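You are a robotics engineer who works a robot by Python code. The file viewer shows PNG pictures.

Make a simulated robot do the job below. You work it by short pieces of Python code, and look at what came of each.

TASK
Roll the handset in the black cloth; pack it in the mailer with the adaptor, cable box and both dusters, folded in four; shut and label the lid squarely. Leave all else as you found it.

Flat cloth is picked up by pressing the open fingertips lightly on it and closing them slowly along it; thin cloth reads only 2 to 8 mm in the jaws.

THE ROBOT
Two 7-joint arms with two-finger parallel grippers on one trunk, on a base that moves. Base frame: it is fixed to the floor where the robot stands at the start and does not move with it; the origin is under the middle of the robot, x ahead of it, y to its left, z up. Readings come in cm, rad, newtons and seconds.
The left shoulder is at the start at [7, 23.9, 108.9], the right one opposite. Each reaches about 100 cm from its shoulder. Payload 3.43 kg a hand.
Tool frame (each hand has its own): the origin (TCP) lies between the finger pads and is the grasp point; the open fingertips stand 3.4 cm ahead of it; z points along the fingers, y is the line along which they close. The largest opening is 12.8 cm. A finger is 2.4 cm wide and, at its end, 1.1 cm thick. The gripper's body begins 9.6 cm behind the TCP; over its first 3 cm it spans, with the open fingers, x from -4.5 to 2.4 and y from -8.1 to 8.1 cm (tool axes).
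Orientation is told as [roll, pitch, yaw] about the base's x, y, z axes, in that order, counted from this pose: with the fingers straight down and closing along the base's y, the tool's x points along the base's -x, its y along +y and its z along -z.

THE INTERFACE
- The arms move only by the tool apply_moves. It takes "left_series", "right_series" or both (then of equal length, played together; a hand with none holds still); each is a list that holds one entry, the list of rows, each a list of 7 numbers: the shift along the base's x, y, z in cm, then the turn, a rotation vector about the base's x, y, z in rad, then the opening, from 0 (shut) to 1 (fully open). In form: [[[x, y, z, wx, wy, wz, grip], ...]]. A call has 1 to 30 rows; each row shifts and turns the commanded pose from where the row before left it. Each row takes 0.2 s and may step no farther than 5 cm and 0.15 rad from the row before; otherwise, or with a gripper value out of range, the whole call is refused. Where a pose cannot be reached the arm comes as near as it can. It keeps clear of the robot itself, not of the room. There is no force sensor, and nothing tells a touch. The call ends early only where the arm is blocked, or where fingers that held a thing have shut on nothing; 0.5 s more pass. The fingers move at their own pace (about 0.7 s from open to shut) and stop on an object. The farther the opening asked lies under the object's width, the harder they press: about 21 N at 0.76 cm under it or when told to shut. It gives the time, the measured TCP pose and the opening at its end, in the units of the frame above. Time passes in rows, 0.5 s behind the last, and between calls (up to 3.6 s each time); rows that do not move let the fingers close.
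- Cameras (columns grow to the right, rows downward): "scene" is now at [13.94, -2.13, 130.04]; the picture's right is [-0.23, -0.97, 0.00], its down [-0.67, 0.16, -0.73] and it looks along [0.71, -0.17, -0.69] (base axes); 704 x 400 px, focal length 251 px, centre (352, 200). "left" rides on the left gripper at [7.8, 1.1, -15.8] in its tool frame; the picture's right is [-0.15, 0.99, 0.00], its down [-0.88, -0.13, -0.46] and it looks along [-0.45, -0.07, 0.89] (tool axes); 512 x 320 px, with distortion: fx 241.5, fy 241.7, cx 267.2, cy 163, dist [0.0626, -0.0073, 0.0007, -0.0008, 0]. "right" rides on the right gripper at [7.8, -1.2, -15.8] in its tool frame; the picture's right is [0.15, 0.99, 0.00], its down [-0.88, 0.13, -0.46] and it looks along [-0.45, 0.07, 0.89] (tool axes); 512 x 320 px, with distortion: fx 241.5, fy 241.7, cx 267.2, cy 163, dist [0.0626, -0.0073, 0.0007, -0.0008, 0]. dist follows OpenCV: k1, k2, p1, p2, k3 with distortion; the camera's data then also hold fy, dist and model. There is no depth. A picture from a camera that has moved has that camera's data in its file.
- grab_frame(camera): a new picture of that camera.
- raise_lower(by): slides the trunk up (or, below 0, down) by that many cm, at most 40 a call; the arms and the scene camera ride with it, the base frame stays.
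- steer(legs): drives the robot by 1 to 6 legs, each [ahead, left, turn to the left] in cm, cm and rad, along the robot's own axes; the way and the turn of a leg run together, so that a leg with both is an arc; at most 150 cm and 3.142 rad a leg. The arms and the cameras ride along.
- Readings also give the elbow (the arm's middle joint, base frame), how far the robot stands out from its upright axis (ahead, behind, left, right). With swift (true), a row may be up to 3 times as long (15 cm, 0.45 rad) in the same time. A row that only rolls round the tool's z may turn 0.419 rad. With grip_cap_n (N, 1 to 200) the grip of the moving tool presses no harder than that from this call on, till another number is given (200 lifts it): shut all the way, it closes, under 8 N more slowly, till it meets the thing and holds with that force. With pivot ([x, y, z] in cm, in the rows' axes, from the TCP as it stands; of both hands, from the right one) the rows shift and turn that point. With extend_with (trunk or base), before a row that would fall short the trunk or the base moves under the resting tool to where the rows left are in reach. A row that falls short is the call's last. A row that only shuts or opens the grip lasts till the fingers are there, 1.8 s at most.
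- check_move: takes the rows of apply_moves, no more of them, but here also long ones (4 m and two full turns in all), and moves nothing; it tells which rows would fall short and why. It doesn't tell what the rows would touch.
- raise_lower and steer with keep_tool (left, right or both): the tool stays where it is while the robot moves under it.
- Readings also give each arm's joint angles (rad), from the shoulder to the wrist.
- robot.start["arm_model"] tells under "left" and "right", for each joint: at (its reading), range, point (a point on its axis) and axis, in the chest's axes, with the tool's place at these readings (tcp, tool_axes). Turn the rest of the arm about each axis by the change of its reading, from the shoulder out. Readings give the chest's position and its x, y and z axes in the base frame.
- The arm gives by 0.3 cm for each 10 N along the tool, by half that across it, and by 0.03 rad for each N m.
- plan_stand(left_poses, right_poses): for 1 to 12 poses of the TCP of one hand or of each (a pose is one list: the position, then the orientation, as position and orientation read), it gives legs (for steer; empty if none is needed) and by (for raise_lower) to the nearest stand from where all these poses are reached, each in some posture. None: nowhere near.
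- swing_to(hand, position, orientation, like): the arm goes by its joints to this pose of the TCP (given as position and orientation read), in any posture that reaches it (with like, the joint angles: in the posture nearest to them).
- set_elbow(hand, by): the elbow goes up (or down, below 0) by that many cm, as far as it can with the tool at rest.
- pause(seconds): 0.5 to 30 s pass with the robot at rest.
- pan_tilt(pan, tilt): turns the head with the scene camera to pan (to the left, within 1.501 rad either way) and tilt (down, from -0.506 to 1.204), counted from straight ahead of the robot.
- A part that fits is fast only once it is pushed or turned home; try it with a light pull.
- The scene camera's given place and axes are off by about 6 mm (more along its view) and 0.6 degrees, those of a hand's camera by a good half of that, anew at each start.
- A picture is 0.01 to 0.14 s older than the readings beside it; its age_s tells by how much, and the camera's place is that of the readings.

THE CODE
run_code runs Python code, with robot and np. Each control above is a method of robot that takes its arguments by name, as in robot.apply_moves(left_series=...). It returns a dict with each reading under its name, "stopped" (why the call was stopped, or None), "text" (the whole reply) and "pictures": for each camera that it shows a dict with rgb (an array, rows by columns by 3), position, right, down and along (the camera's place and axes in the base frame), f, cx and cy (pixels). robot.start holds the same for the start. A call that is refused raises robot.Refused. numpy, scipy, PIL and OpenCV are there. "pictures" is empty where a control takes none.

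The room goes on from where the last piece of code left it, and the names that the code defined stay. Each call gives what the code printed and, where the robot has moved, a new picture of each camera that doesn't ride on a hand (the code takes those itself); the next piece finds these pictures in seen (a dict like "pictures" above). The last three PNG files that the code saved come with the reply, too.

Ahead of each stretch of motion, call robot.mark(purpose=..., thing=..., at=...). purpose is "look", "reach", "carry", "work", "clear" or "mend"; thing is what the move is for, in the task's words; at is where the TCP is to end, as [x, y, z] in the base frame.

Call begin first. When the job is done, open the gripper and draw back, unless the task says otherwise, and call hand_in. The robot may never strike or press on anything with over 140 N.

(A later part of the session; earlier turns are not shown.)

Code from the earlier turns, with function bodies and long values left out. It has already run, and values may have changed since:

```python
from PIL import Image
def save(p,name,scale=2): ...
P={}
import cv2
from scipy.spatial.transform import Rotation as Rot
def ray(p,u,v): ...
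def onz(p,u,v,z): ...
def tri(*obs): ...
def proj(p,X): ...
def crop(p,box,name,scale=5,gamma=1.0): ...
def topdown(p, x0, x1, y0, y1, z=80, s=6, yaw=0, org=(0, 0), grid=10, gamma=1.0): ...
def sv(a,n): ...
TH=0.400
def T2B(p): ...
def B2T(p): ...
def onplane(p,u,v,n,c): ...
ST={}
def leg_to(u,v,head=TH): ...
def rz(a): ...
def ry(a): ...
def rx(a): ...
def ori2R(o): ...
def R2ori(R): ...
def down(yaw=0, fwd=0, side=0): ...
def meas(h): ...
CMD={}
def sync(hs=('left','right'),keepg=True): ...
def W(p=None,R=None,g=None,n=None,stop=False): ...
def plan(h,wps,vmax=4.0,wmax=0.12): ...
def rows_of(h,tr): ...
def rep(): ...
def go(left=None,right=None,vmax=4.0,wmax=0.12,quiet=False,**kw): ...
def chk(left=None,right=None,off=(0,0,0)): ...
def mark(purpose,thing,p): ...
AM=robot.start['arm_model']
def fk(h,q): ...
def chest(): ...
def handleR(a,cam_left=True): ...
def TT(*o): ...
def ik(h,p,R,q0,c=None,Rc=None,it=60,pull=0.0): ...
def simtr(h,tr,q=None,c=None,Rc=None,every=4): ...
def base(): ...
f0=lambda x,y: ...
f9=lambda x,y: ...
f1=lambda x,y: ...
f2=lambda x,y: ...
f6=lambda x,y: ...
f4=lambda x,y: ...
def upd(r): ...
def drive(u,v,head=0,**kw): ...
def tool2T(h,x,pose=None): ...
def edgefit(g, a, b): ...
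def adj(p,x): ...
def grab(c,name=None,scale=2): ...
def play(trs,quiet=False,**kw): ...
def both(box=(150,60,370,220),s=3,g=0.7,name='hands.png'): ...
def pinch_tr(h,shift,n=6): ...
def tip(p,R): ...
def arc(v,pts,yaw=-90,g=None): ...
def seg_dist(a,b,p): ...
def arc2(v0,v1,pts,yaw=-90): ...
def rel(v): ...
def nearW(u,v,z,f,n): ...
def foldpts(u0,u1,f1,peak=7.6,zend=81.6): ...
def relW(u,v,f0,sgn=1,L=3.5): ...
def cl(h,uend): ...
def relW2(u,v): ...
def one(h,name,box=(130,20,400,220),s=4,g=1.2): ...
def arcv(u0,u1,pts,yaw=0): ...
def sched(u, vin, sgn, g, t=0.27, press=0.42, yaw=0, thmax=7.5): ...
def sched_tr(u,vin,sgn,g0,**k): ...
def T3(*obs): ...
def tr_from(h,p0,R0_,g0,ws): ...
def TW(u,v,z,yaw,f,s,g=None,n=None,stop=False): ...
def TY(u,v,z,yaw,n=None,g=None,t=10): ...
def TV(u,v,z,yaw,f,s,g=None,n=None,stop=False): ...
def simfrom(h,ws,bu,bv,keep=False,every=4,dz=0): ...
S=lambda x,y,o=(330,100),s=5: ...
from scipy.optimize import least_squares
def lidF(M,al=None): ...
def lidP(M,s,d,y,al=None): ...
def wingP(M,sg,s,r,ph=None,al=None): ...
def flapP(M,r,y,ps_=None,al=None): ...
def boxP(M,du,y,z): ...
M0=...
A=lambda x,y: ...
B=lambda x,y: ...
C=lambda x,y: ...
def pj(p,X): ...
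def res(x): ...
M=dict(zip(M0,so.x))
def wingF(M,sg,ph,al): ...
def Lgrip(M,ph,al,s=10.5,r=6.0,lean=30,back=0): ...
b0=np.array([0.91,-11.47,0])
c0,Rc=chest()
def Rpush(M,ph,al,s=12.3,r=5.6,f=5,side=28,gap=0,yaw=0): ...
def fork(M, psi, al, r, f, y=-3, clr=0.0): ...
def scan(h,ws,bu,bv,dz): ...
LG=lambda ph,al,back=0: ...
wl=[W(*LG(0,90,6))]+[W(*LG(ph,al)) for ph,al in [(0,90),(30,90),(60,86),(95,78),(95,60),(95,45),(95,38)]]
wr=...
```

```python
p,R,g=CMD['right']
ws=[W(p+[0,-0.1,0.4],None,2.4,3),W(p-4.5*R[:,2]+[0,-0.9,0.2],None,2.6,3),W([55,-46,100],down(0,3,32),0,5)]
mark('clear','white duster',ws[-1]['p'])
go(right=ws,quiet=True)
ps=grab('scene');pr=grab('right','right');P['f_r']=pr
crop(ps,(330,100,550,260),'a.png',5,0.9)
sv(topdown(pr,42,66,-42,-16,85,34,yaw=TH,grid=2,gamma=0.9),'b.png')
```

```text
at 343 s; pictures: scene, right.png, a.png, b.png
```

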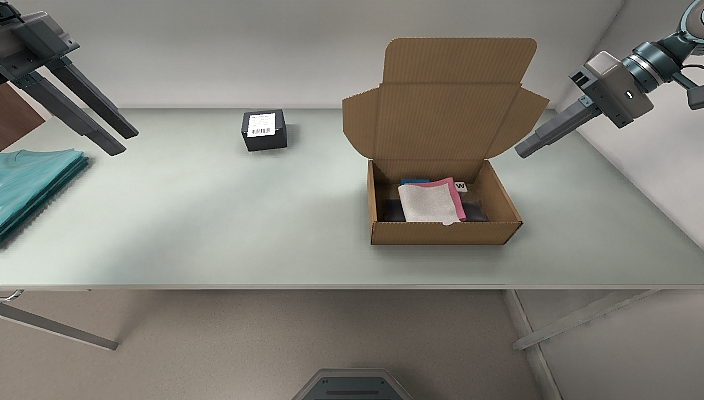

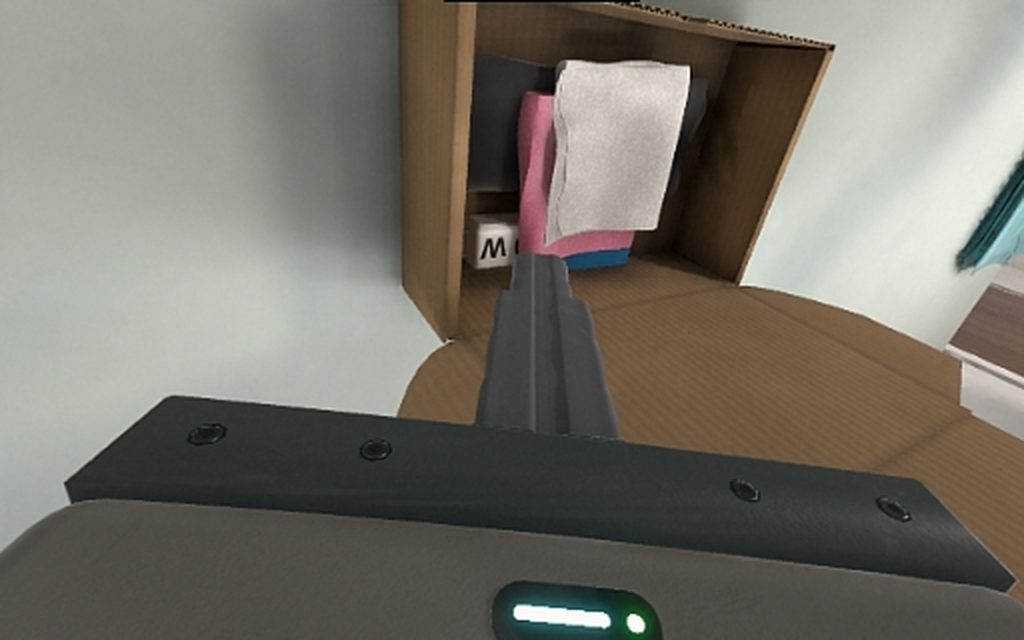

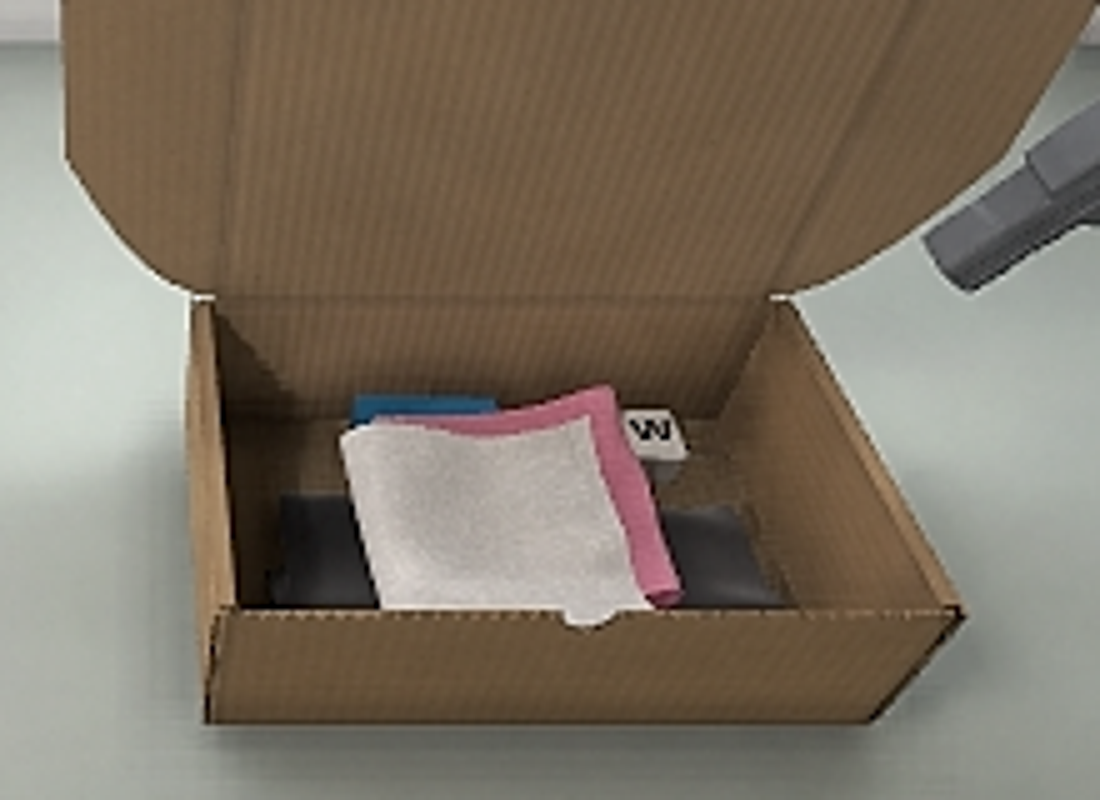

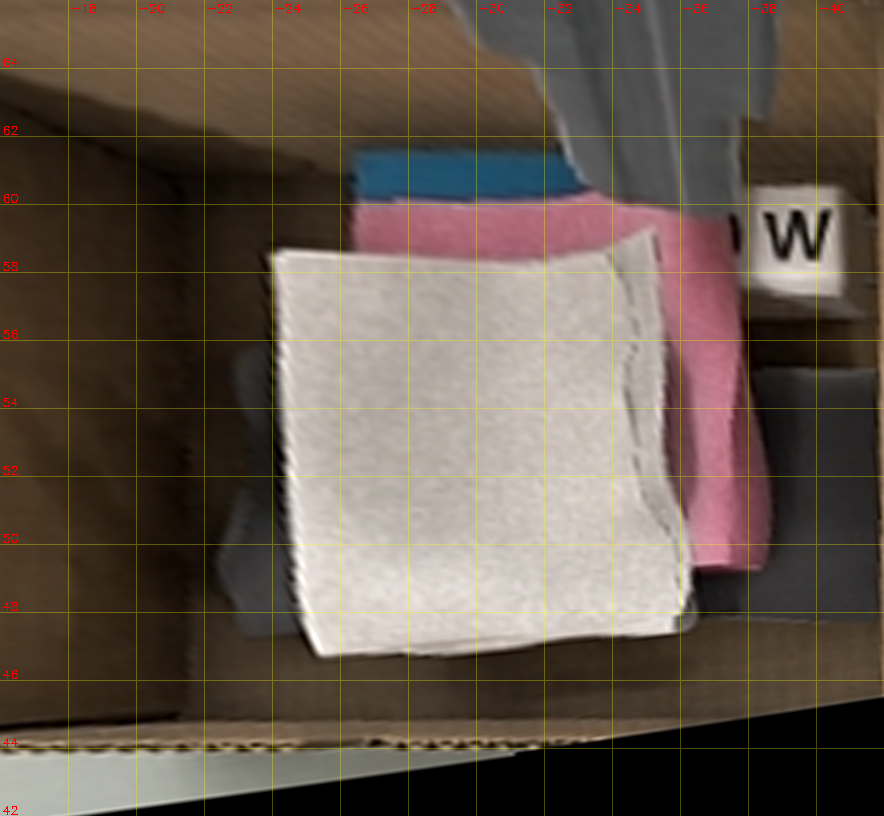

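```python
pL,RL=LG(0,90,7.5)
mark('reach','lid wings',pL)
drive(-9,-15)
wsL=[W([53,8,109],down(-86,0,-22),4.5),W(pL,RL,4.5)]
wsR=[TW(54,-52.5,100.5,0,4,28),TW(61,-54,101.5,0,5,25)]
trL=plan('left',wsL);trR=plan('right',wsR);simtr('right',trR)
play({'left':trL,'right':trR})
ps=grab('scene');pr=grab('right','right');pl=grab('left','left')
P['g_s'],P['g_r'],P['g_l']=ps,pr,pl
crop(ps,(300,10,540,230),'a.png',5,0.8)
```

```text
drive None []
 left: p=[ 40.41  25.05 106.02] err=[0. 0. 0.] rot_err=[0. 0. 0.] g=4.0 elbow=[ 14.08  48.44 115.8 ] q=[1.972, 1.23, -1.51, 1.866, 2.046, -1.772, -0.651]
 right: p=[ 45.1  -49.95  99.98] err=[0. 0. 0.] rot_err=[0. 0. 0.] g=0.0 elbow=[ 13.82 -78.26 115.7 ] q=[2.042, 1.239, -1.857, 1.836, -0.951, 1.328, -2.564]
 base [ -8.88 -14.55] 0.001 chest z 108.81 t 345.1
0 [ 46.58 -50.75 100.66] [ 2.04  1.2  -1.86  1.76 -0.94  1.35 -2.6 ] 0.0 0.0 el [ 15.03 -77.53 116.26] wr [ 45.22 -62.98 120.78]
4 [ 56.4  -54.68 103.97] [ 2.01  1.   -1.85  1.34 -0.95  1.49 -2.78] 0.0 0.0 el [ 22.14 -72.86 119.2 ] wr [ 54.6  -65.3  124.95]
6 [ 60.7  -55.43 104.57] [ 1.98  0.89 -1.83  1.14 -0.97  1.54 -2.86] 0.0 0.0 el [ 25.69 -69.89 119.75] wr [ 58.64 -65.36 125.86]
rows 12
 left: p=[ 62.6   -5.42 109.56] err=[0.   0.13 0.01] rot_err=[-0.1  -0.    0.16] g=4.6 elbow=[ 36.44  24.55 120.9 ] q=[1.869, 0.442, -1.487, 1.171, 2.047, -1.546, -0.749]
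 right: p=[ 60.69 -55.41 104.63] err=[-0.01  0.02  0.06] rot_err=[-0.1   0.01 -0.01] g=0.0 elbow=[ 25.23 -70.27 120.  ] q=[1.995, 0.899, -1.836, 1.164, -0.965, 1.532, -2.847]
 base [ -8.88 -14.55] 0.001 chest z 108.81 t 348.9
at 349 s; pictures: scene, right.png, left.png, a.png
```

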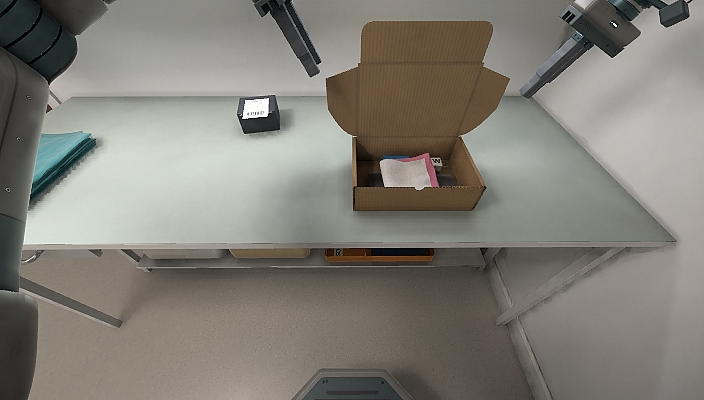

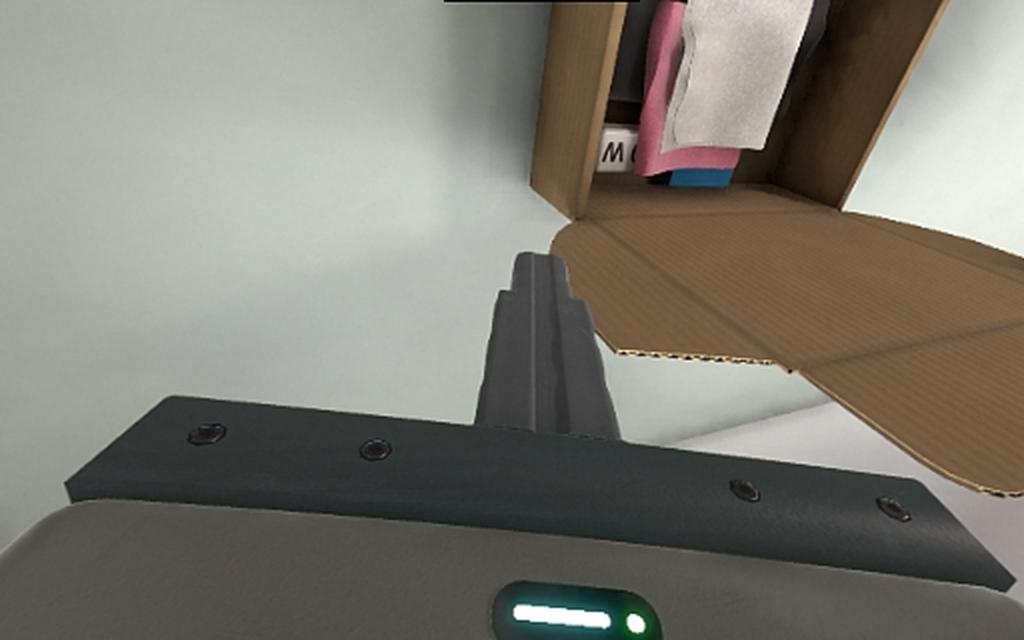

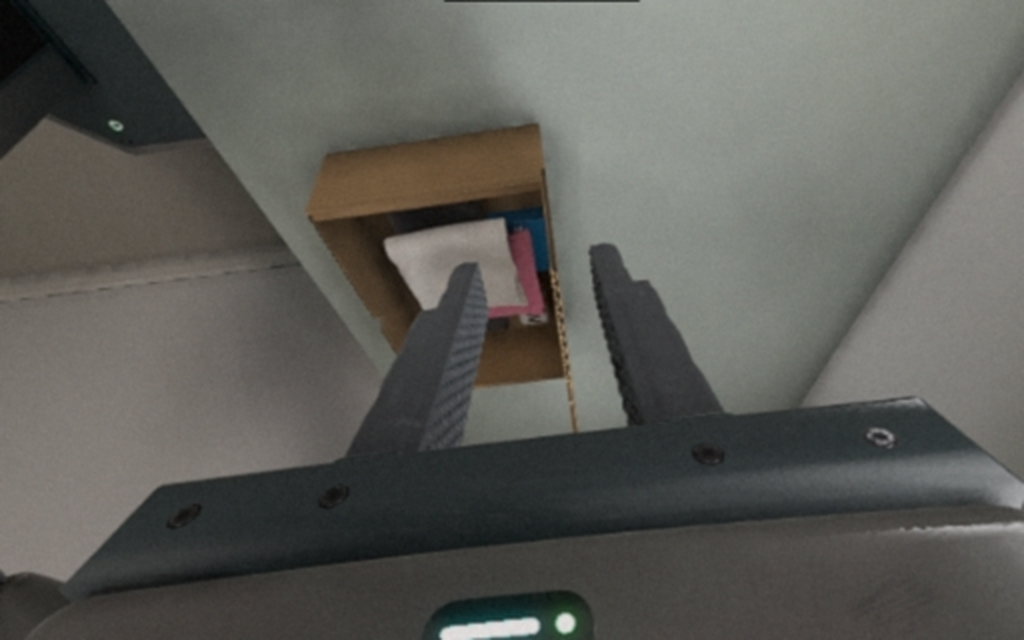

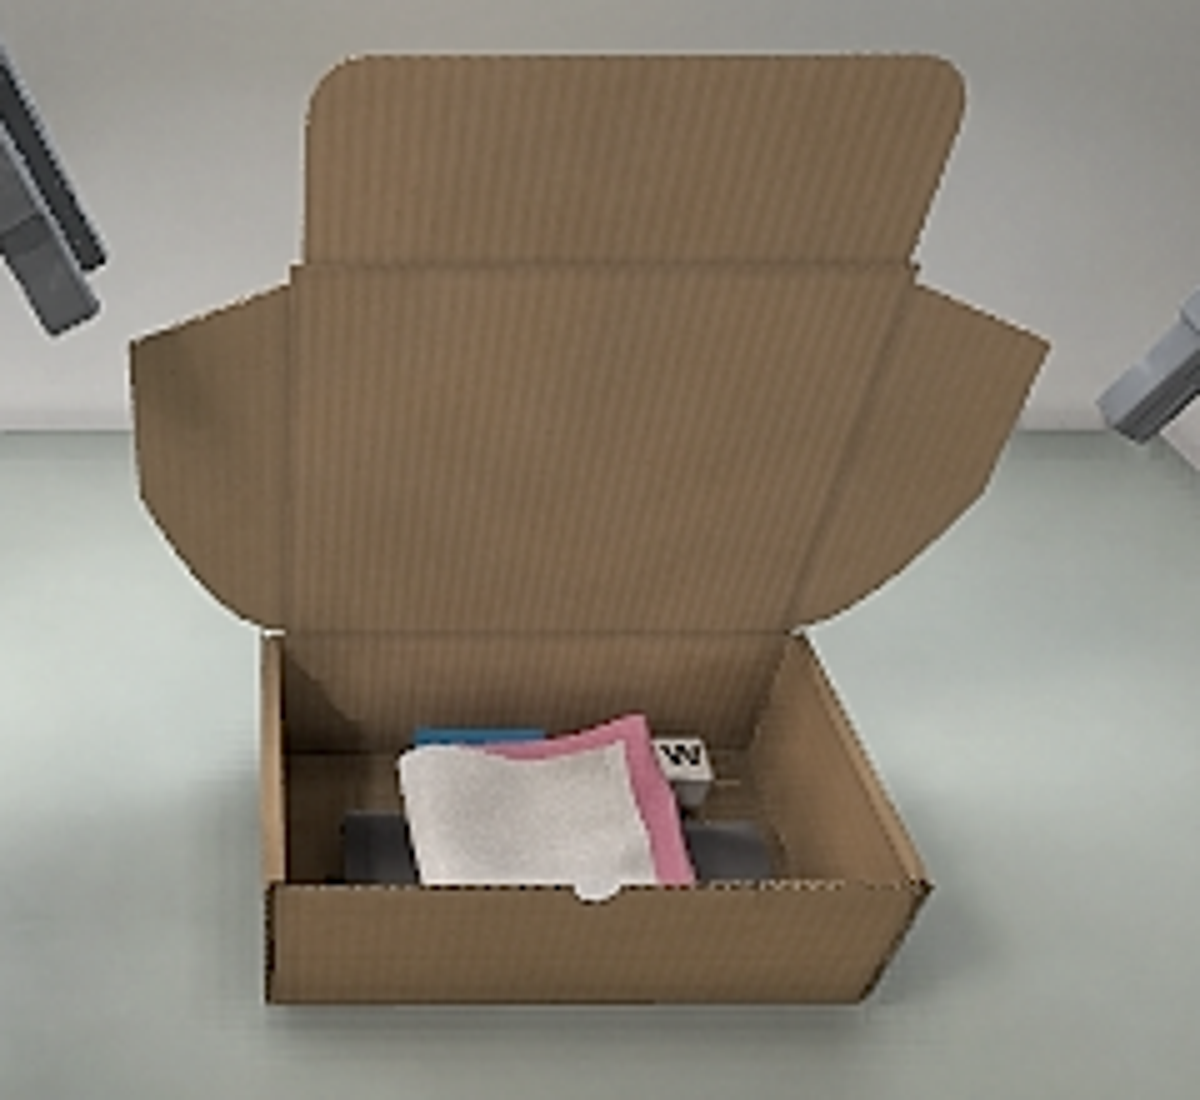

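```python
crop(P['g_l'],(145,50,315,220),'a.png',6,0.7)
crop(P['g_r'],(255,70,512,260),'b.png',4,0.7)
```

```text
at 349 s; pictures: a.png, b.png
```

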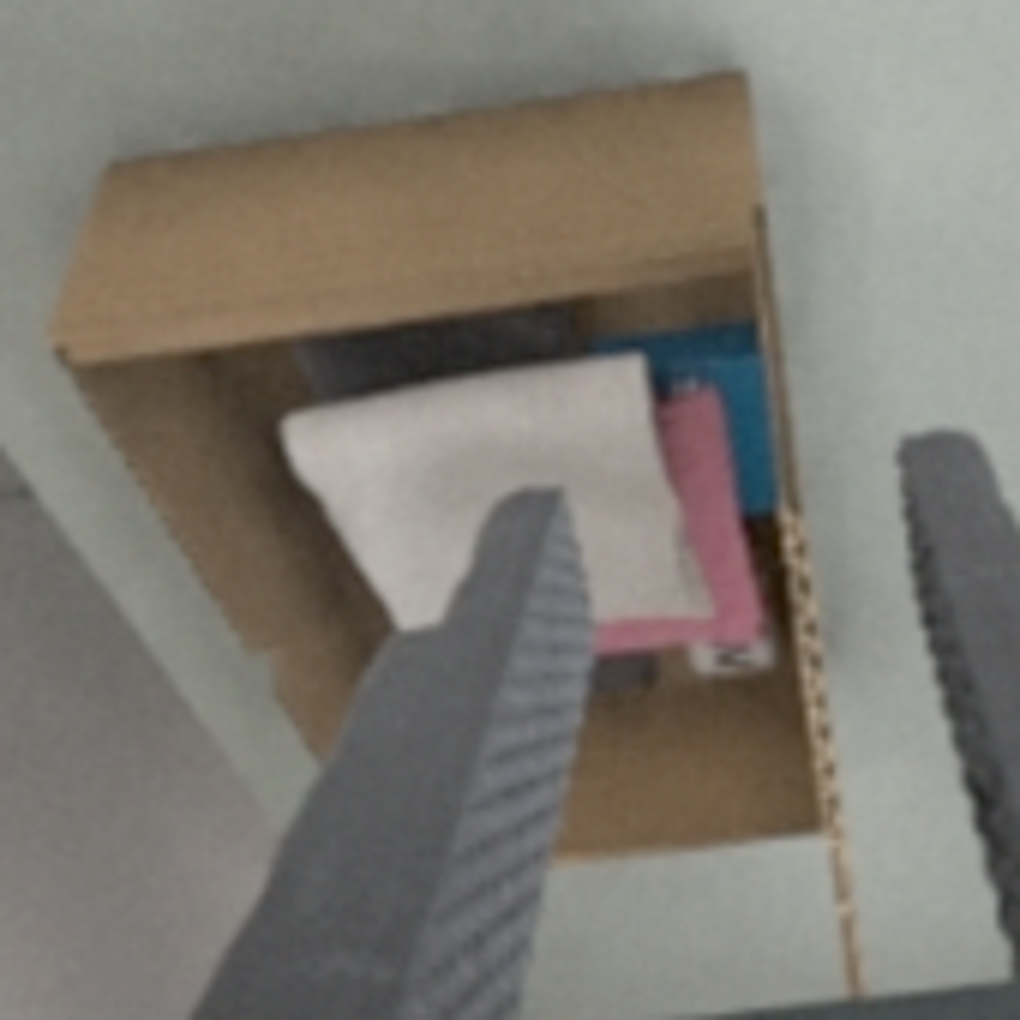

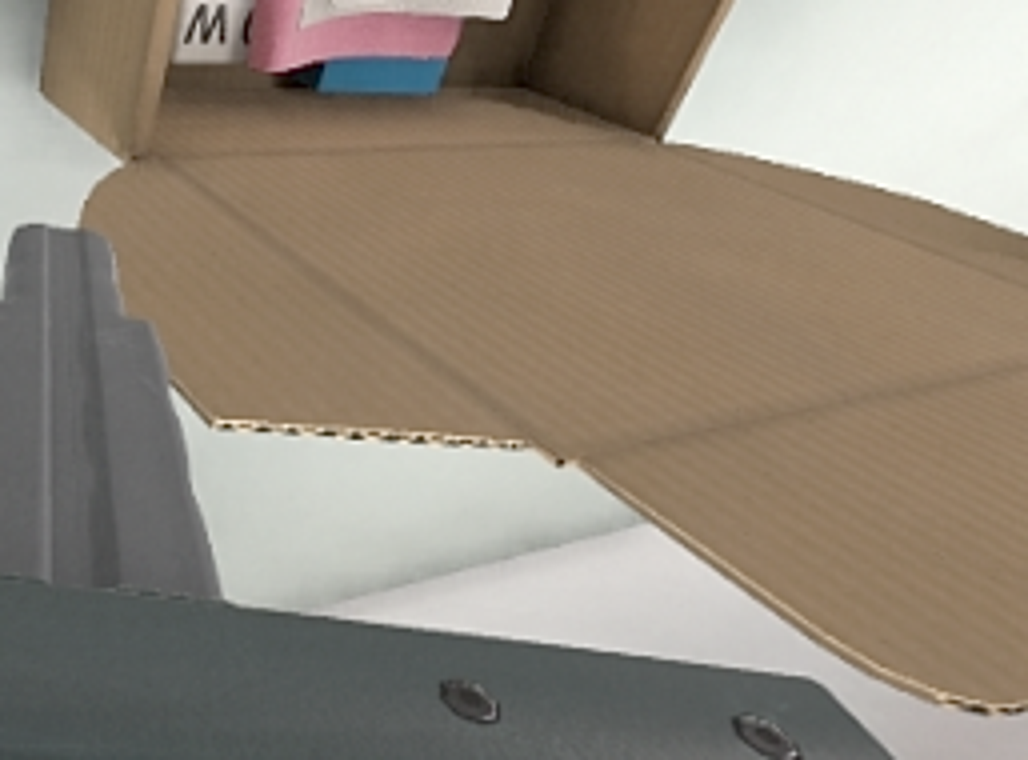

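```python
Gs=lambda x,y:(P['g_s'],300+x/5,10+y/5);Gl=lambda x,y:(P['g_l'],145+x/6,50+y/6);Gr=lambda x,y:(P['g_r'],255+x/4,70+y/4)
pts=[(lambda M:lidP(M,M['L'],0,M['wp']),[Gs(290,266)]),(lambda M:lidP(M,M['L'],0,-M['wp']),[Gs(920,266),Gr(560,464)]),
(lambda M:lidP(M,M['L'],0,M['wf']),[Gs(303,265)]),(lambda M:lidP(M,M['L'],0,-M['wf']),[Gs(913,265),Gr(579,461)]),
(lambda M:wingP(M,1,M['s1'],M['D']),[Gs(130,343),Gl(790,512)]),(lambda M:wingP(M,1,M['s2'],M['D']),[Gs(140,495),Gl(759,208)]),
(lambda M:wingP(M,-1,M['s1'],M['D']),[Gs(1051,343),Gr(212,424)]),(lambda M:wingP(M,-1,M['s2'],M['D']),[Gs(986,493)]),
(lambda M:lidP(M,0,0.15,M['wh']),[Gs(289,634),Gr(645,143)]),(lambda M:lidP(M,0,0.15,-M['wh']),[Gs(786,633),Gr(152,158)]),
(lambda M:boxP(M,M['B'],M['wo'],80),[Gs(266,1004),Gl(110,161)]),(lambda M:boxP(M,M['B'],-M['wo'],80),[Gs(862,1003)]),
(lambda M:boxP(M,-0.15,M['wo'],80),[Gl(746,70)]),(lambda M:boxP(M,-0.15,-M['wo'],80),[Gr(40,90)]),
(lambda M:boxP(M,M['B'],M['wo'],M['zt']),[Gs(267,889),Gl(50,332)]),(lambda M:boxP(M,M['B'],-M['wo'],M['zt']),[Gs(934,888)]),
(lambda M:boxP(M,0,-M['wo'],M['zt']),[Gr(122,157),Gs(806,635)]),(lambda M:boxP(M,0,M['wo'],M['zt']),[Gs(261,636)])]
lines=[(lambda M:(lidP(M,1,0.15,M['wh']),lidP(M,18,0.15,M['wh'])),[Gs(295,300)]),(lambda M:(lidP(M,1,0.15,-M['wh']),lidP(M,18,0.15,-M['wh'])),[Gs(900,300),Gr(500,412)]),
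(lambda M:(flapP(M,M['Lf'],10),flapP(M,M['Lf'],-10)),[Gs(640,56),Gr(1010,710)]),
(lambda M:(flapP(M,0,M['wf']),flapP(M,5,M['wf'])),[Gl(855,995)]),(lambda M:(flapP(M,0,-M['wf']),flapP(M,5,-M['wf'])),[Gr(800,617)]),
(lambda M:(boxP(M,0,-M['wo'],M['zt']),boxP(M,15,-M['wo'],M['zt'])),[Gl(560,865),Gl(820,836)])]
def res(x):
    M=dict(zip(M0,x));r=[]
    for f,ob in pts:
        for p,a,b in ob: r+=list(pj(p,f(M))-[a,b])
    for f,ob in lines:
        for p,a,b in ob:
            q0,q1=[pj(p,X) for X in f(M)];d=(q1-q0)/np.linalg.norm(q1-q0);r.append(np.cross(d,np.array([a,b])-q0))
    return np.array(r)
so=least_squares(res,list(M.values()),loss='soft_l1');M=dict(zip(M0,so.x));print({k:round(float(v),2) for k,v in M.items()});print(np.round(so.fun,1))
print(wingP(M,1,10.5,6.3),wingP(M,-1,12.3,5.6))
```

```text
{'uh': 63.54, 'vc': -29.89, 'zh': 88.72, 'yaw': 0.09, 'al': 89.42, 'L': 18.76, 'wp': 13.7, 'wh': 13.57, 'wf': 13.13, 'D': 7.46, 'pl': -0.25, 'pr': 0.77, 's1': 15.59, 's2': 7.85, 'ps': 0.52, 'Lf': 7.38, 'B': 19.44, 'wo': 14.84, 'zt': 88.46}
[ 0.1 -0.2 -0.2 -0.3 -0.1  0.3  0.1 -0.  -1.5 -0.1 -0.3  0.1 -0.5 -0.8 -0.1 -0.  -0.   0.3  0.2  3.3  0.4 -0.6 -1.  -0.2 -1.4  0.9 -0.6 -0.6 -0.2
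 -0.3 -1.  -0.5  0.3 -0.7 -0.3  0.3 -0.1 -0.4 -0.6  0.3  0.4 -0.4 -2.9 -0.8 -0.4 -0.4 -0.2  1.2 -1.4 -0.4 -0.7  0.  -0.8 -0.4  0.4 -0.5  0.5 -0.8
  0.3 -1.6  0.3 -1.6 -0.2 -0.7 -1. ]
[ 63.43 -10.02  99.22] [ 63.37 -49.07 101.02]
at 349 s; pictures: none, as the robot has not moved
```

```python
M['wh']=13.45
LG=lambda ph,al,back=0:Lgrip(M,ph,al,s=10.7,r=6.3,lean=25,back=back)
pL,RL=LG(0,M['al'])
wsL=[W(pL,RL,3.0,6,stop=True),W(None,None,0,4),W(None,None,0,1)]
p1,R1=Rpush(M,0,M['al'],f=5,side=25,gap=0.6,yaw=-15)
wsR=[W(p1+[0.1,-4.2,0.3],R1,0,4),W(p1,R1,0,4)]
trR=plan('right',wsR);simtr('right',trR,every=3)
mark('reach','lid wings',pL)
play({'left':plan('left',wsL),'right':trR})
ps=grab('scene');pr=grab('right','right');pl=grab('left','left')
crop(ps,(300,10,540,230),'a.png',5,0.8)
```

```text
0 [ 61.74 -55.31 104.54] [ 1.97  0.86 -1.83  1.09 -0.96  1.54 -2.82] 0.0 0.0 el [ 26.64 -69.23 119.84] wr [ 59.68 -65.24 125.85]
3 [ 65.44 -54.57 104.41] [ 1.94  0.75 -1.84  0.9  -0.94  1.57 -2.7 ] 0.0 0.0 el [ 30.08 -65.59 119.94] wr [ 63.38 -64.5  125.71]
6 [ 65.36 -51.14 104.16] [ 1.94  0.74 -1.84  0.99 -0.94  1.52 -2.62] 0.0 0.0 el [ 30.18 -65.37 120.16] wr [ 63.3  -61.07 125.46]
7 [ 65.34 -50.37 104.11] [ 1.94  0.74 -1.84  1.   -0.94  1.5  -2.6 ] 0.0 0.0 el [ 30.24 -65.28 120.22] wr [ 63.29 -60.3  125.41]
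rows 11
 left: p=[ 63.32  -8.52 102.47] err=[-0.05  0.18 -0.03] rot_err=[-0.21  0.22  0.07] g=0.24 elbow=[ 37.79  23.65 117.4 ] q=[1.78, 0.419, -1.522, 1.227, 1.995, -1.426, -0.74]
 right: p=[ 65.29 -50.42 104.12] err=[-0.05 -0.05  0.01] rot_err=[ 0.05 -0.2  -0.25] g=0.0 elbow=[ 29.55 -65.69 120.8 ] q=[1.967, 0.752, -1.874, 1.037, -0.916, 1.484, -2.594]
 base [ -8.88 -14.55] 0.001 chest z 108.8 t 351.7
at 352 s; pictures: scene, right.png, left.png, a.png
```

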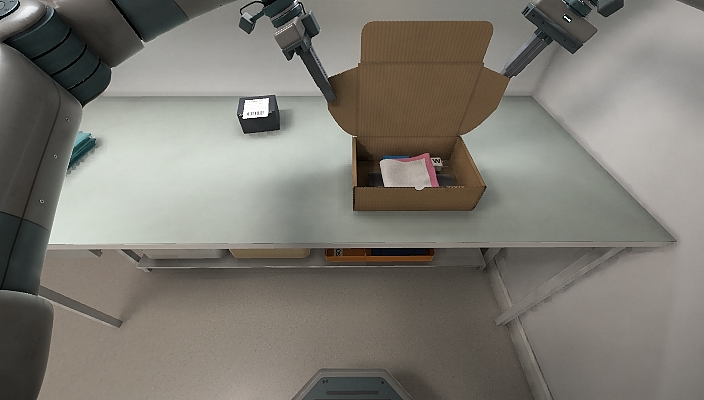

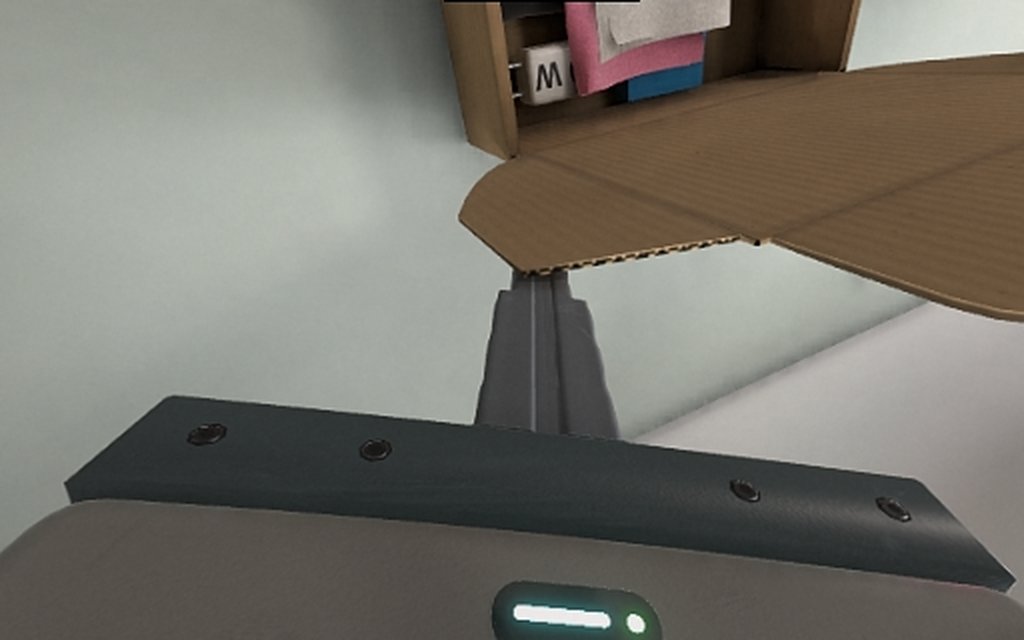

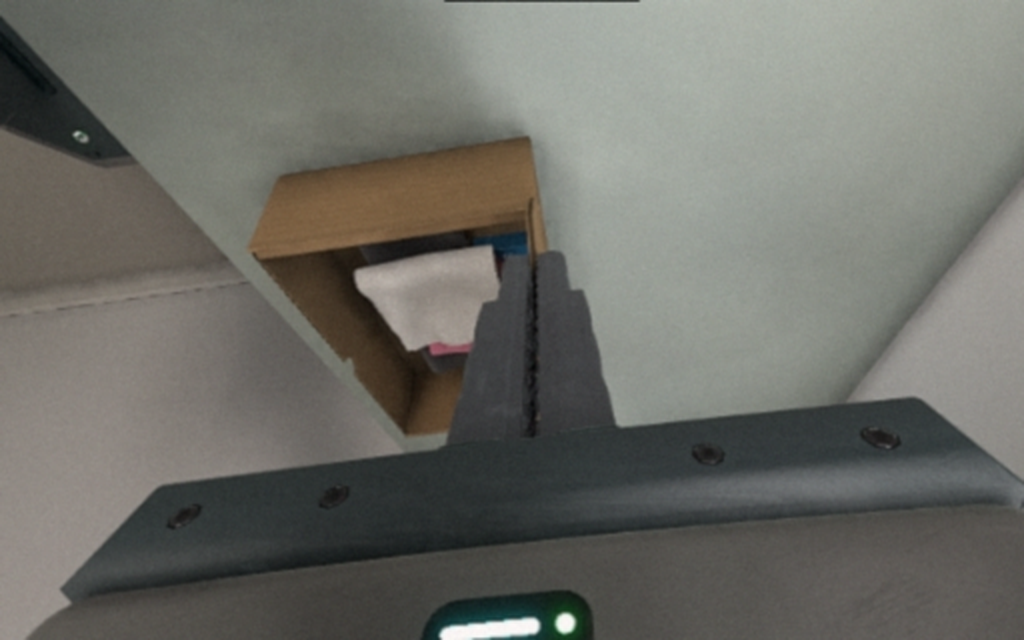

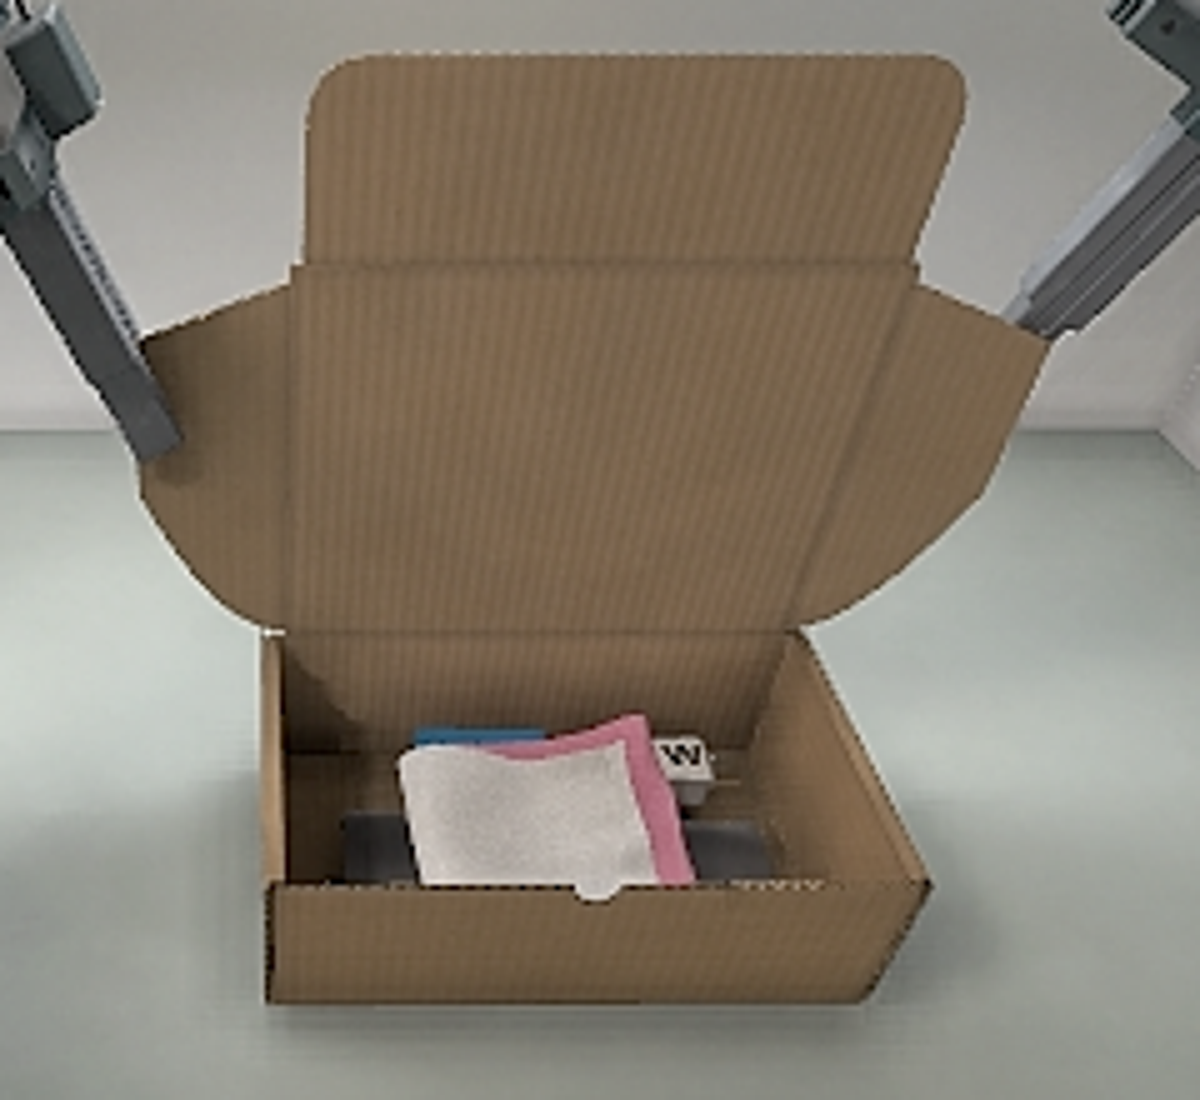

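```python
def wire(M,phl,phr,al,psi):
    L=[]
    ol=[(0.4,0),(0.5,1.5),(1.5,3),(3.1,4.6),(5.4,6.1),(M['s2'],M['D']),(M['s1'],M['D']),(18.2,0)]
    for sg,ph in((1,phl),(-1,phr)): L.append([wingP(M,sg,s,r,ph,al) for s,r in ol])
    L.append([lidP(M,s,0,y,al) for s,y in[(0,M['wp']),(M['L'],M['wp']),(M['L'],-M['wp']),(0,-M['wp']),(0,M['wp'])]])
    w=M['wf'];F=M['Lf']
    L.append([flapP(M,r,y,psi,al) for r,y in[(0,w),(F-2,w),(F-.6,w-.6),(F,w-2),(F,2-w),(F-.6,.6-w),(F-2,-w),(0,-w)]])
    o=M['wo'];B=M['B'];zt=M['zt']
    L.append([boxP(M,*a) for a in[(0,o,zt),(B,o,zt),(B,-o,zt),(0,-o,zt)]]);L.append([boxP(M,*a) for a in[(B,o,zt),(B,o,80),(B,-o,80),(B,-o,zt)]])
    return L
def ovl(p,box,name,s,L,gamma=0.8):
    crop(p,box,name,s,gamma);im=np.array(Image.open(name));ov=im.copy()
    for l in L:
        l=np.array(l);l=np.vstack([np.linspace(l[i],l[i+1],6) for i in range(len(l)-1)])
        Xb=np.array([T2B(x) for x in l]);ok=(Xb-np.array(p['position']))@np.array(p['along'])>0.45*np.linalg.norm(Xb-np.array(p['position']),axis=1)
        q=((proj(p,Xb)-box[:2])*s).round().astype(int)
        for i in range(len(q)-1):
            if ok[i] and ok[i+1]: cv2.line(ov,tuple(map(int,q[i])),tuple(map(int,q[i+1])),(0,255,255),1)
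    sv(cv2.addWeighted(ov,0.7,im,0.3,0),name)
def RP_(ph,al,gap=0):
    t=np.clip(ph/70,0,1);t2=np.clip((82-al)/44,0,1)
    return Rpush(M,ph,al,f=5+3*t-8*t2,side=25+10*t,gap=gap,yaw=-15-15*t2)
phs=[3,9,16,23,30,36,40]
trL=[(*LG(ph,M['al']),0) for ph in phs];trR=[(*RP_(ph,M['al']),0) for ph in phs]
mark('work','lid wings',trL[-1][0])
play({'left':trL,'right':trR})
ps=grab('scene');pr=grab('right');pl=grab('left')
L=wire(M,40,40,M['al'],0);ovl(ps,(300,10,540,230),'a.png',5,L);ovl(pr,(130,0,512,230),'b.png',3,L);ovl(pl,(100,30,400,240),'c.png',3,L)
```

```text
rows 7
 left: p=[ 58.34 -10.34 102.38] err=[-0.06  0.18 -0.07] rot_err=[-0.36 -0.39 -0.27] g=0.24 elbow=[ 35.    27.33 121.7 ] q=[1.915, 0.511, -1.667, 1.691, 1.724, -1.176, 0.319]
 right: p=[ 60.66 -50.4  103.91] err=[-0.01 -0.01  0.01] rot_err=[-0.12 -0.09 -0.04] g=0.0 elbow=[ 24.9  -70.78 119.5 ] q=[1.981, 0.915, -1.838, 1.286, -0.899, 1.391, -2.506]
 base [ -8.87 -14.56] 0.001 chest z 108.82 t 353.8
at 354 s; pictures: scene, a.png, b.png, c.png
```

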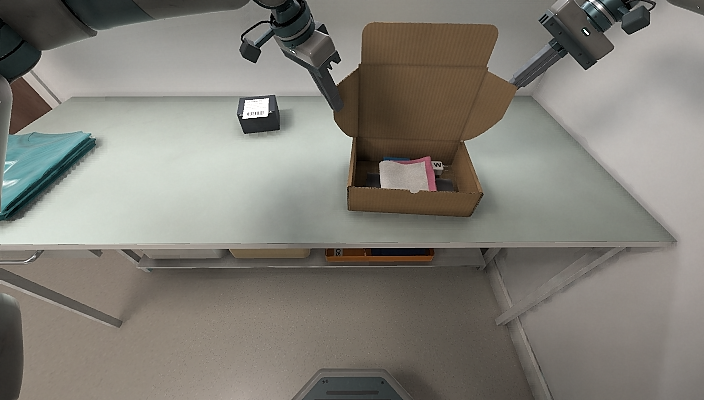

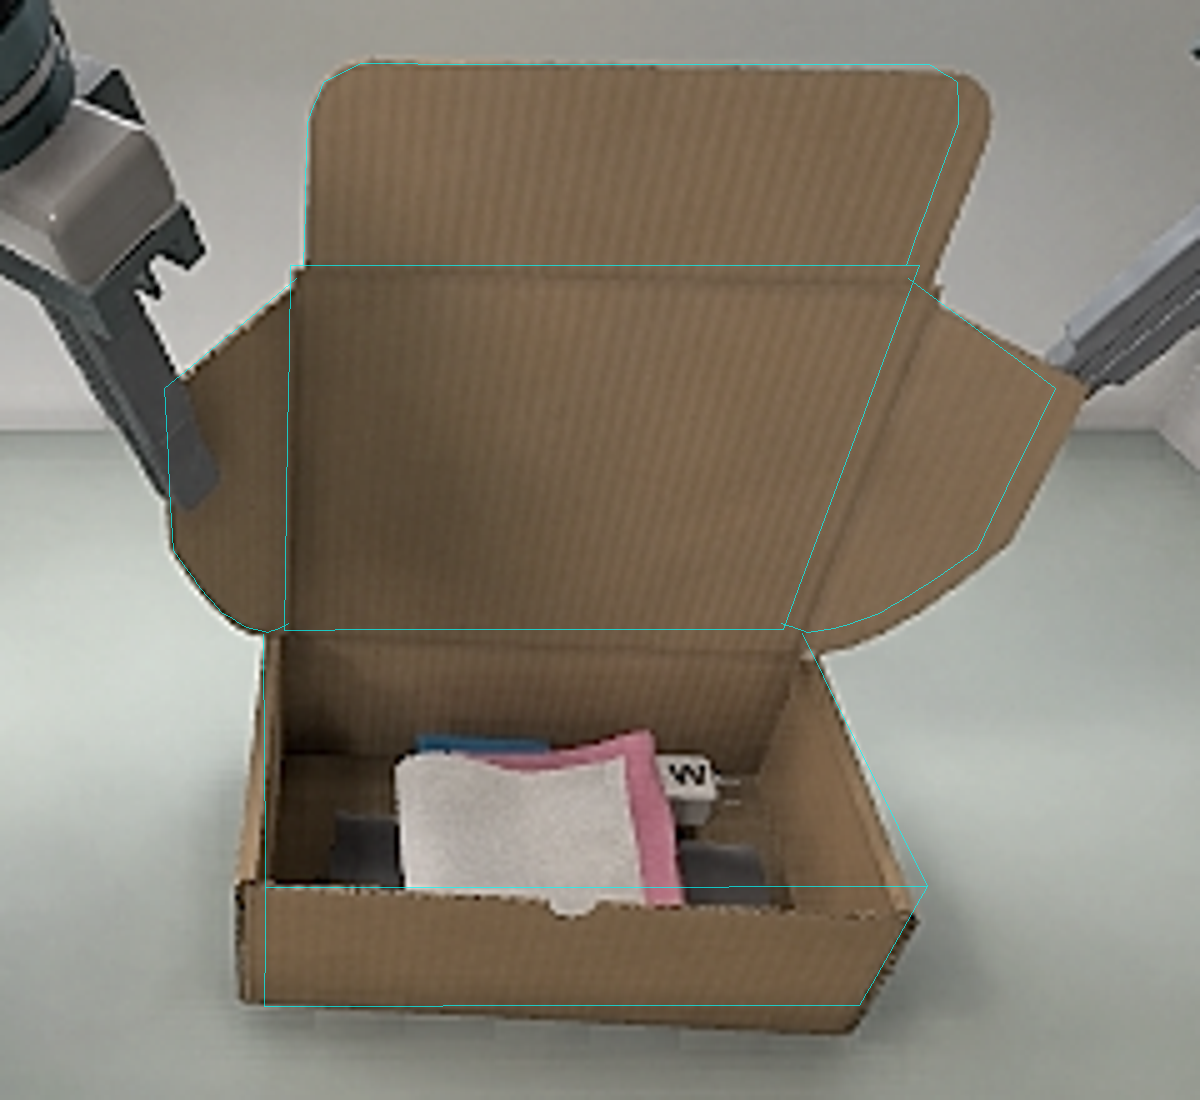

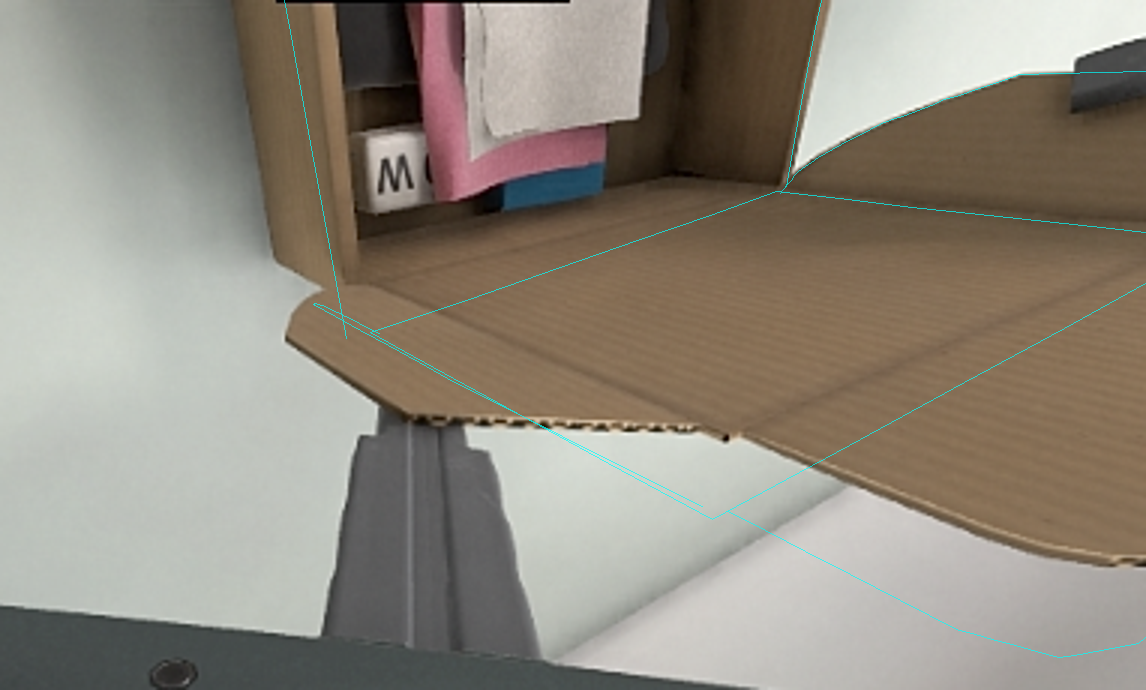

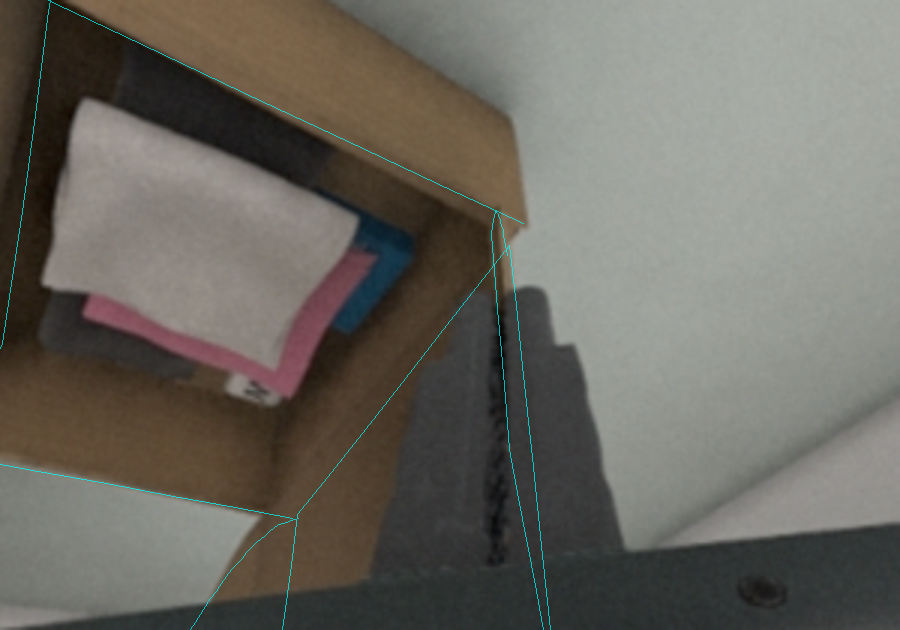

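```python
def fit(M,keys,pts,lines=[],pri=None):
    def res(x):
        Mx=dict(M);Mx.update(zip(keys,x));r=[]
        for f,ob in pts:
            for p,a,b in ob: r+=list(pj(p,f(Mx))-[a,b])
        for f,ob in lines:
            for p,a,b in ob:
                q0,q1=[pj(p,X) for X in f(Mx)];d=(q1-q0)/np.linalg.norm(q1-q0);e=np.array([a,b])-q0;r.append(d[0]*e[1]-d[1]*e[0])
        if pri: r+=list(pri(Mx))
        return np.array(r)
    so=least_squares(res,[M[k] for k in keys],loss='soft_l1');Mx=dict(M);Mx.update(zip(keys,so.x))
    print({k:round(float(Mx[k]),2) for k in keys},np.round(so.fun,1));return Mx
Mold=dict(M)
Gs=lambda x,y:(ps,300+x/5,10+y/5);Gr=lambda x,y:(pr,130+x/3,y/3)
pts=[(lambda M:lidP(M,M['L'],0,M['wp']),[Gs(293,269)]),(lambda M:lidP(M,M['L'],0,-M['wp']),[Gs(943,286),Gr(726,439)]),
(lambda M:wingP(M,-1,M['s1'],M['D']),[Gs(1092,386),Gr(404,416)]),(lambda M:wingP(M,-1,M['s2'],M['D']),[Gs(1017,540),Gr(286,338)]),
(lambda M:wingP(M,1,M['s2'],M['D']),[Gs(169,547),Gr(1022,73)]),
(lambda M:boxP(M,M['B'],M['wo'],80),[Gs(241,1002)]),(lambda M:boxP(M,M['B'],-M['wo'],80),[Gs(851,1035)]),(lambda M:boxP(M,-0.15,-M['wo'],80),[Gr(275,258)]),
(lambda M:boxP(M,M['B'],-M['wo'],M['zt']),[Gs(918,917)]),(lambda M:boxP(M,0,-M['wo'],M['zt']),[Gr(325,287),Gs(820,660)])]
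M=fit(M,['uh','vc','yaw','al','pl','pr'],pts)
print(wingP(M,1,10.7,0),wingP(Mold,1,10.7,0))
def Rgrip(M,ph,al,s=13.5,r=5.9,lean=0,back=0,extra=0):
    es,er,no=wingF(M,-1,ph,al);l=np.radians(lean)
    z=-(np.cos(l)*es+np.sin(l)*er);x=np.sin(l)*es-np.cos(l)*er;R=np.stack([x,np.cross(z,x),z],1)
    R=Rot.from_rotvec(es*np.radians(-extra)).as_matrix()@R
    return tip(wingP(M,-1,s,r,ph,al),R)-back*z,R
p,R,g=CMD['right']
ws=[W(p+[1.2,-1.6,4.5],down(-35,3,20),1.5),W(*Rgrip(M,7,M['al'],back=5.5,lean=5),3.5)]
ws2=[W(*Rgrip(M,ph,al,lean=l,extra=e)) for ph,al,l,e in [(7,89,5,0),(50,89,5,6),(100,82,3,6),(100,60,0,6),(95,40,-8,6)]]+[W(*Rgrip(M,93,40,lean=-8,back=3.5))]
simtr('right',plan('right',ws+ws2),every=3)
```

```text
{'uh': 62.36, 'vc': -29.94, 'yaw': -3.59, 'al': 88.29, 'pl': 39.15, 'pr': 12.41} [-0.3  0.4 -0.9  0.2 -0.5 -0.1 -1.5 -0.4 -0.5  0.6 -2.8  0.6 -4.1 -1.4 -0.5  0.8 -0.7  0.1 -0.1  1.3 -0.7  0.6 -3.4 -0.4 -0.5  0.7  4.   1.7 -1.3
 -0.8]
[ 62.89 -16.49  99.41] [ 63.41 -16.44  99.42]
0 [ 60.94 -50.74 104.8 ] [ 1.99  0.88 -1.85  1.24 -0.9   1.43 -2.46] 0.0 0.0 el [ 25.85 -69.87 120.15] wr [ 58.33 -62.04 125.35]
3 [ 61.87 -51.99 108.4 ] [ 2.08  0.76 -1.94  1.07 -0.93  1.59 -2.22] 0.0 0.0 el [ 28.03 -66.04 123.91] wr [ 60.65 -60.05 130.53]
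6 [ 61.46 -51.73 109.58] [ 2.15  0.75 -2.01  1.14 -0.96  1.55 -1.82] 0.0 0.0 el [ 27.19 -65.7  125.99] wr [ 59.5  -57.94 132.26]
9 [ 60.6  -51.1  110.45] [ 2.22  0.71 -2.1   1.19 -0.98  1.55 -1.38] 0.0 0.0 el [ 26.67 -64.66 128.3 ] wr [ 58.67 -55.09 133.62]
12 [ 59.82 -50.35 110.95] [ 2.27  0.67 -2.17  1.21 -0.97  1.56 -1.06] 0.0 0.0 el [ 26.68 -63.28 130.  ] wr [ 58.51 -52.73 134.38]
15 [ 59.86 -49.66 108.33] [ 2.25  0.67 -2.19  1.25 -0.97  1.52 -0.96] 0.0 0.0 el [ 27.21 -63.13 129.45] wr [ 58.94 -51.66 131.81]
18 [ 59.73 -48.96 105.56] [ 2.23  0.67 -2.21  1.31 -0.98  1.46 -0.84] 0.0 0.0 el [ 27.38 -63.48 128.78] wr [ 58.78 -50.92 129.05]
21 [ 58.29 -48.23 105.55] [ 2.29  0.69 -2.27  1.41 -0.98  1.4  -0.49] 0.0 0.0 el [ 26.01 -63.95 130.1 ] wr [ 56.77 -49.94 129.03]
24 [ 56.65 -47.34 105.53] [ 2.35  0.69 -2.31  1.51 -0.99  1.34 -0.07] 0.0 0.0 el [ 24.71 -64.2  131.41] wr [ 54.59 -48.55 129.  ]
27 [ 55.61 -45.93 105.46] [ 2.38  0.69 -2.32  1.59 -1.02  1.3   0.3 ] 0.0 0.0 el [ 24.02 -64.19 132.18] wr [ 52.82 -46.77 128.87]
30 [ 54.86 -43.72 105.23] [ 2.4   0.67 -2.33  1.67 -1.06  1.25  0.68] 0.0 0.0 el [ 23.9  -63.45 133.1 ] wr [ 51.24 -44.07 128.54]
33 [ 53.83 -42.   104.81] [ 2.42  0.65 -2.33  1.74 -1.1   1.22  1.06] 0.0 0.0 el [ 23.78 -62.7  133.95] wr [ 49.57 -41.65 128.01]
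36 [ 51.01 -41.57 103.08] [ 2.47  0.73 -2.33  2.01 -1.36  1.1   1.41] 0.0 0.0 el [ 21.17 -65.6  133.53] wr [ 42.7  -40.9  125.15]
39 [ 47.11 -41.6   98.57] [ 2.43  0.85 -2.34  2.34 -1.87  1.07  1.81] 0.0 0.0 el [ 19.94 -69.33 130.06] wr [ 33.88 -40.94 118.09]
42 [ 43.82 -41.92  96.61] [ 2.31  0.95 -2.27  2.51 -2.16  1.23  1.86] 1.2 0.03 el [ 19.85 -72.11 125.46] wr [ 28.91 -41.48 114.34]
43 [ 42.83 -41.93  98.01] [ 2.36  0.95 -2.26  2.51 -2.11  1.24  1.8 ] 2.1 0.05 el [ 18.96 -72.09 126.59] wr [ 28.57 -41.45 115.98]
at 354 s; pictures: none, as the robot has not moved
```

```python
mark('mend','lid wings',ws[-1]['p'])
go(right=ws,wmax=0.14)
ps=grab('scene');pr=grab('right','right');pl=grab('left')
L=wire(M,M['pl'],7,M['al'],0);ovl(ps,(300,10,540,230),'a.png',5,L);ovl(pr,(130,20,430,240),'b.png',4,L)
```

```text
rows 14
 left: p=[ 58.3  -10.37 102.41] err=[-0.09  0.15 -0.04] rot_err=[-0.32 -0.16 -0.34] g=0.24 elbow=[ 35.06  27.19 121.6 ] q=[1.915, 0.508, -1.665, 1.684, 1.733, -1.182, 0.314]
 right: p=[ 59.57 -49.82 111.04] err=[-0.06  0.06 -0.01] rot_err=[-0.12 -0.05 -0.  ] g=3.5 elbow=[ 26.24 -62.99 130.6 ] q=[2.286, 0.663, -2.175, 1.239, -0.97, 1.567, -0.958]
 base [ -8.87 -14.56] 0.001 chest z 108.77 t 357.1
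at 357 s; pictures: scene, right.png, a.png, b.png
```

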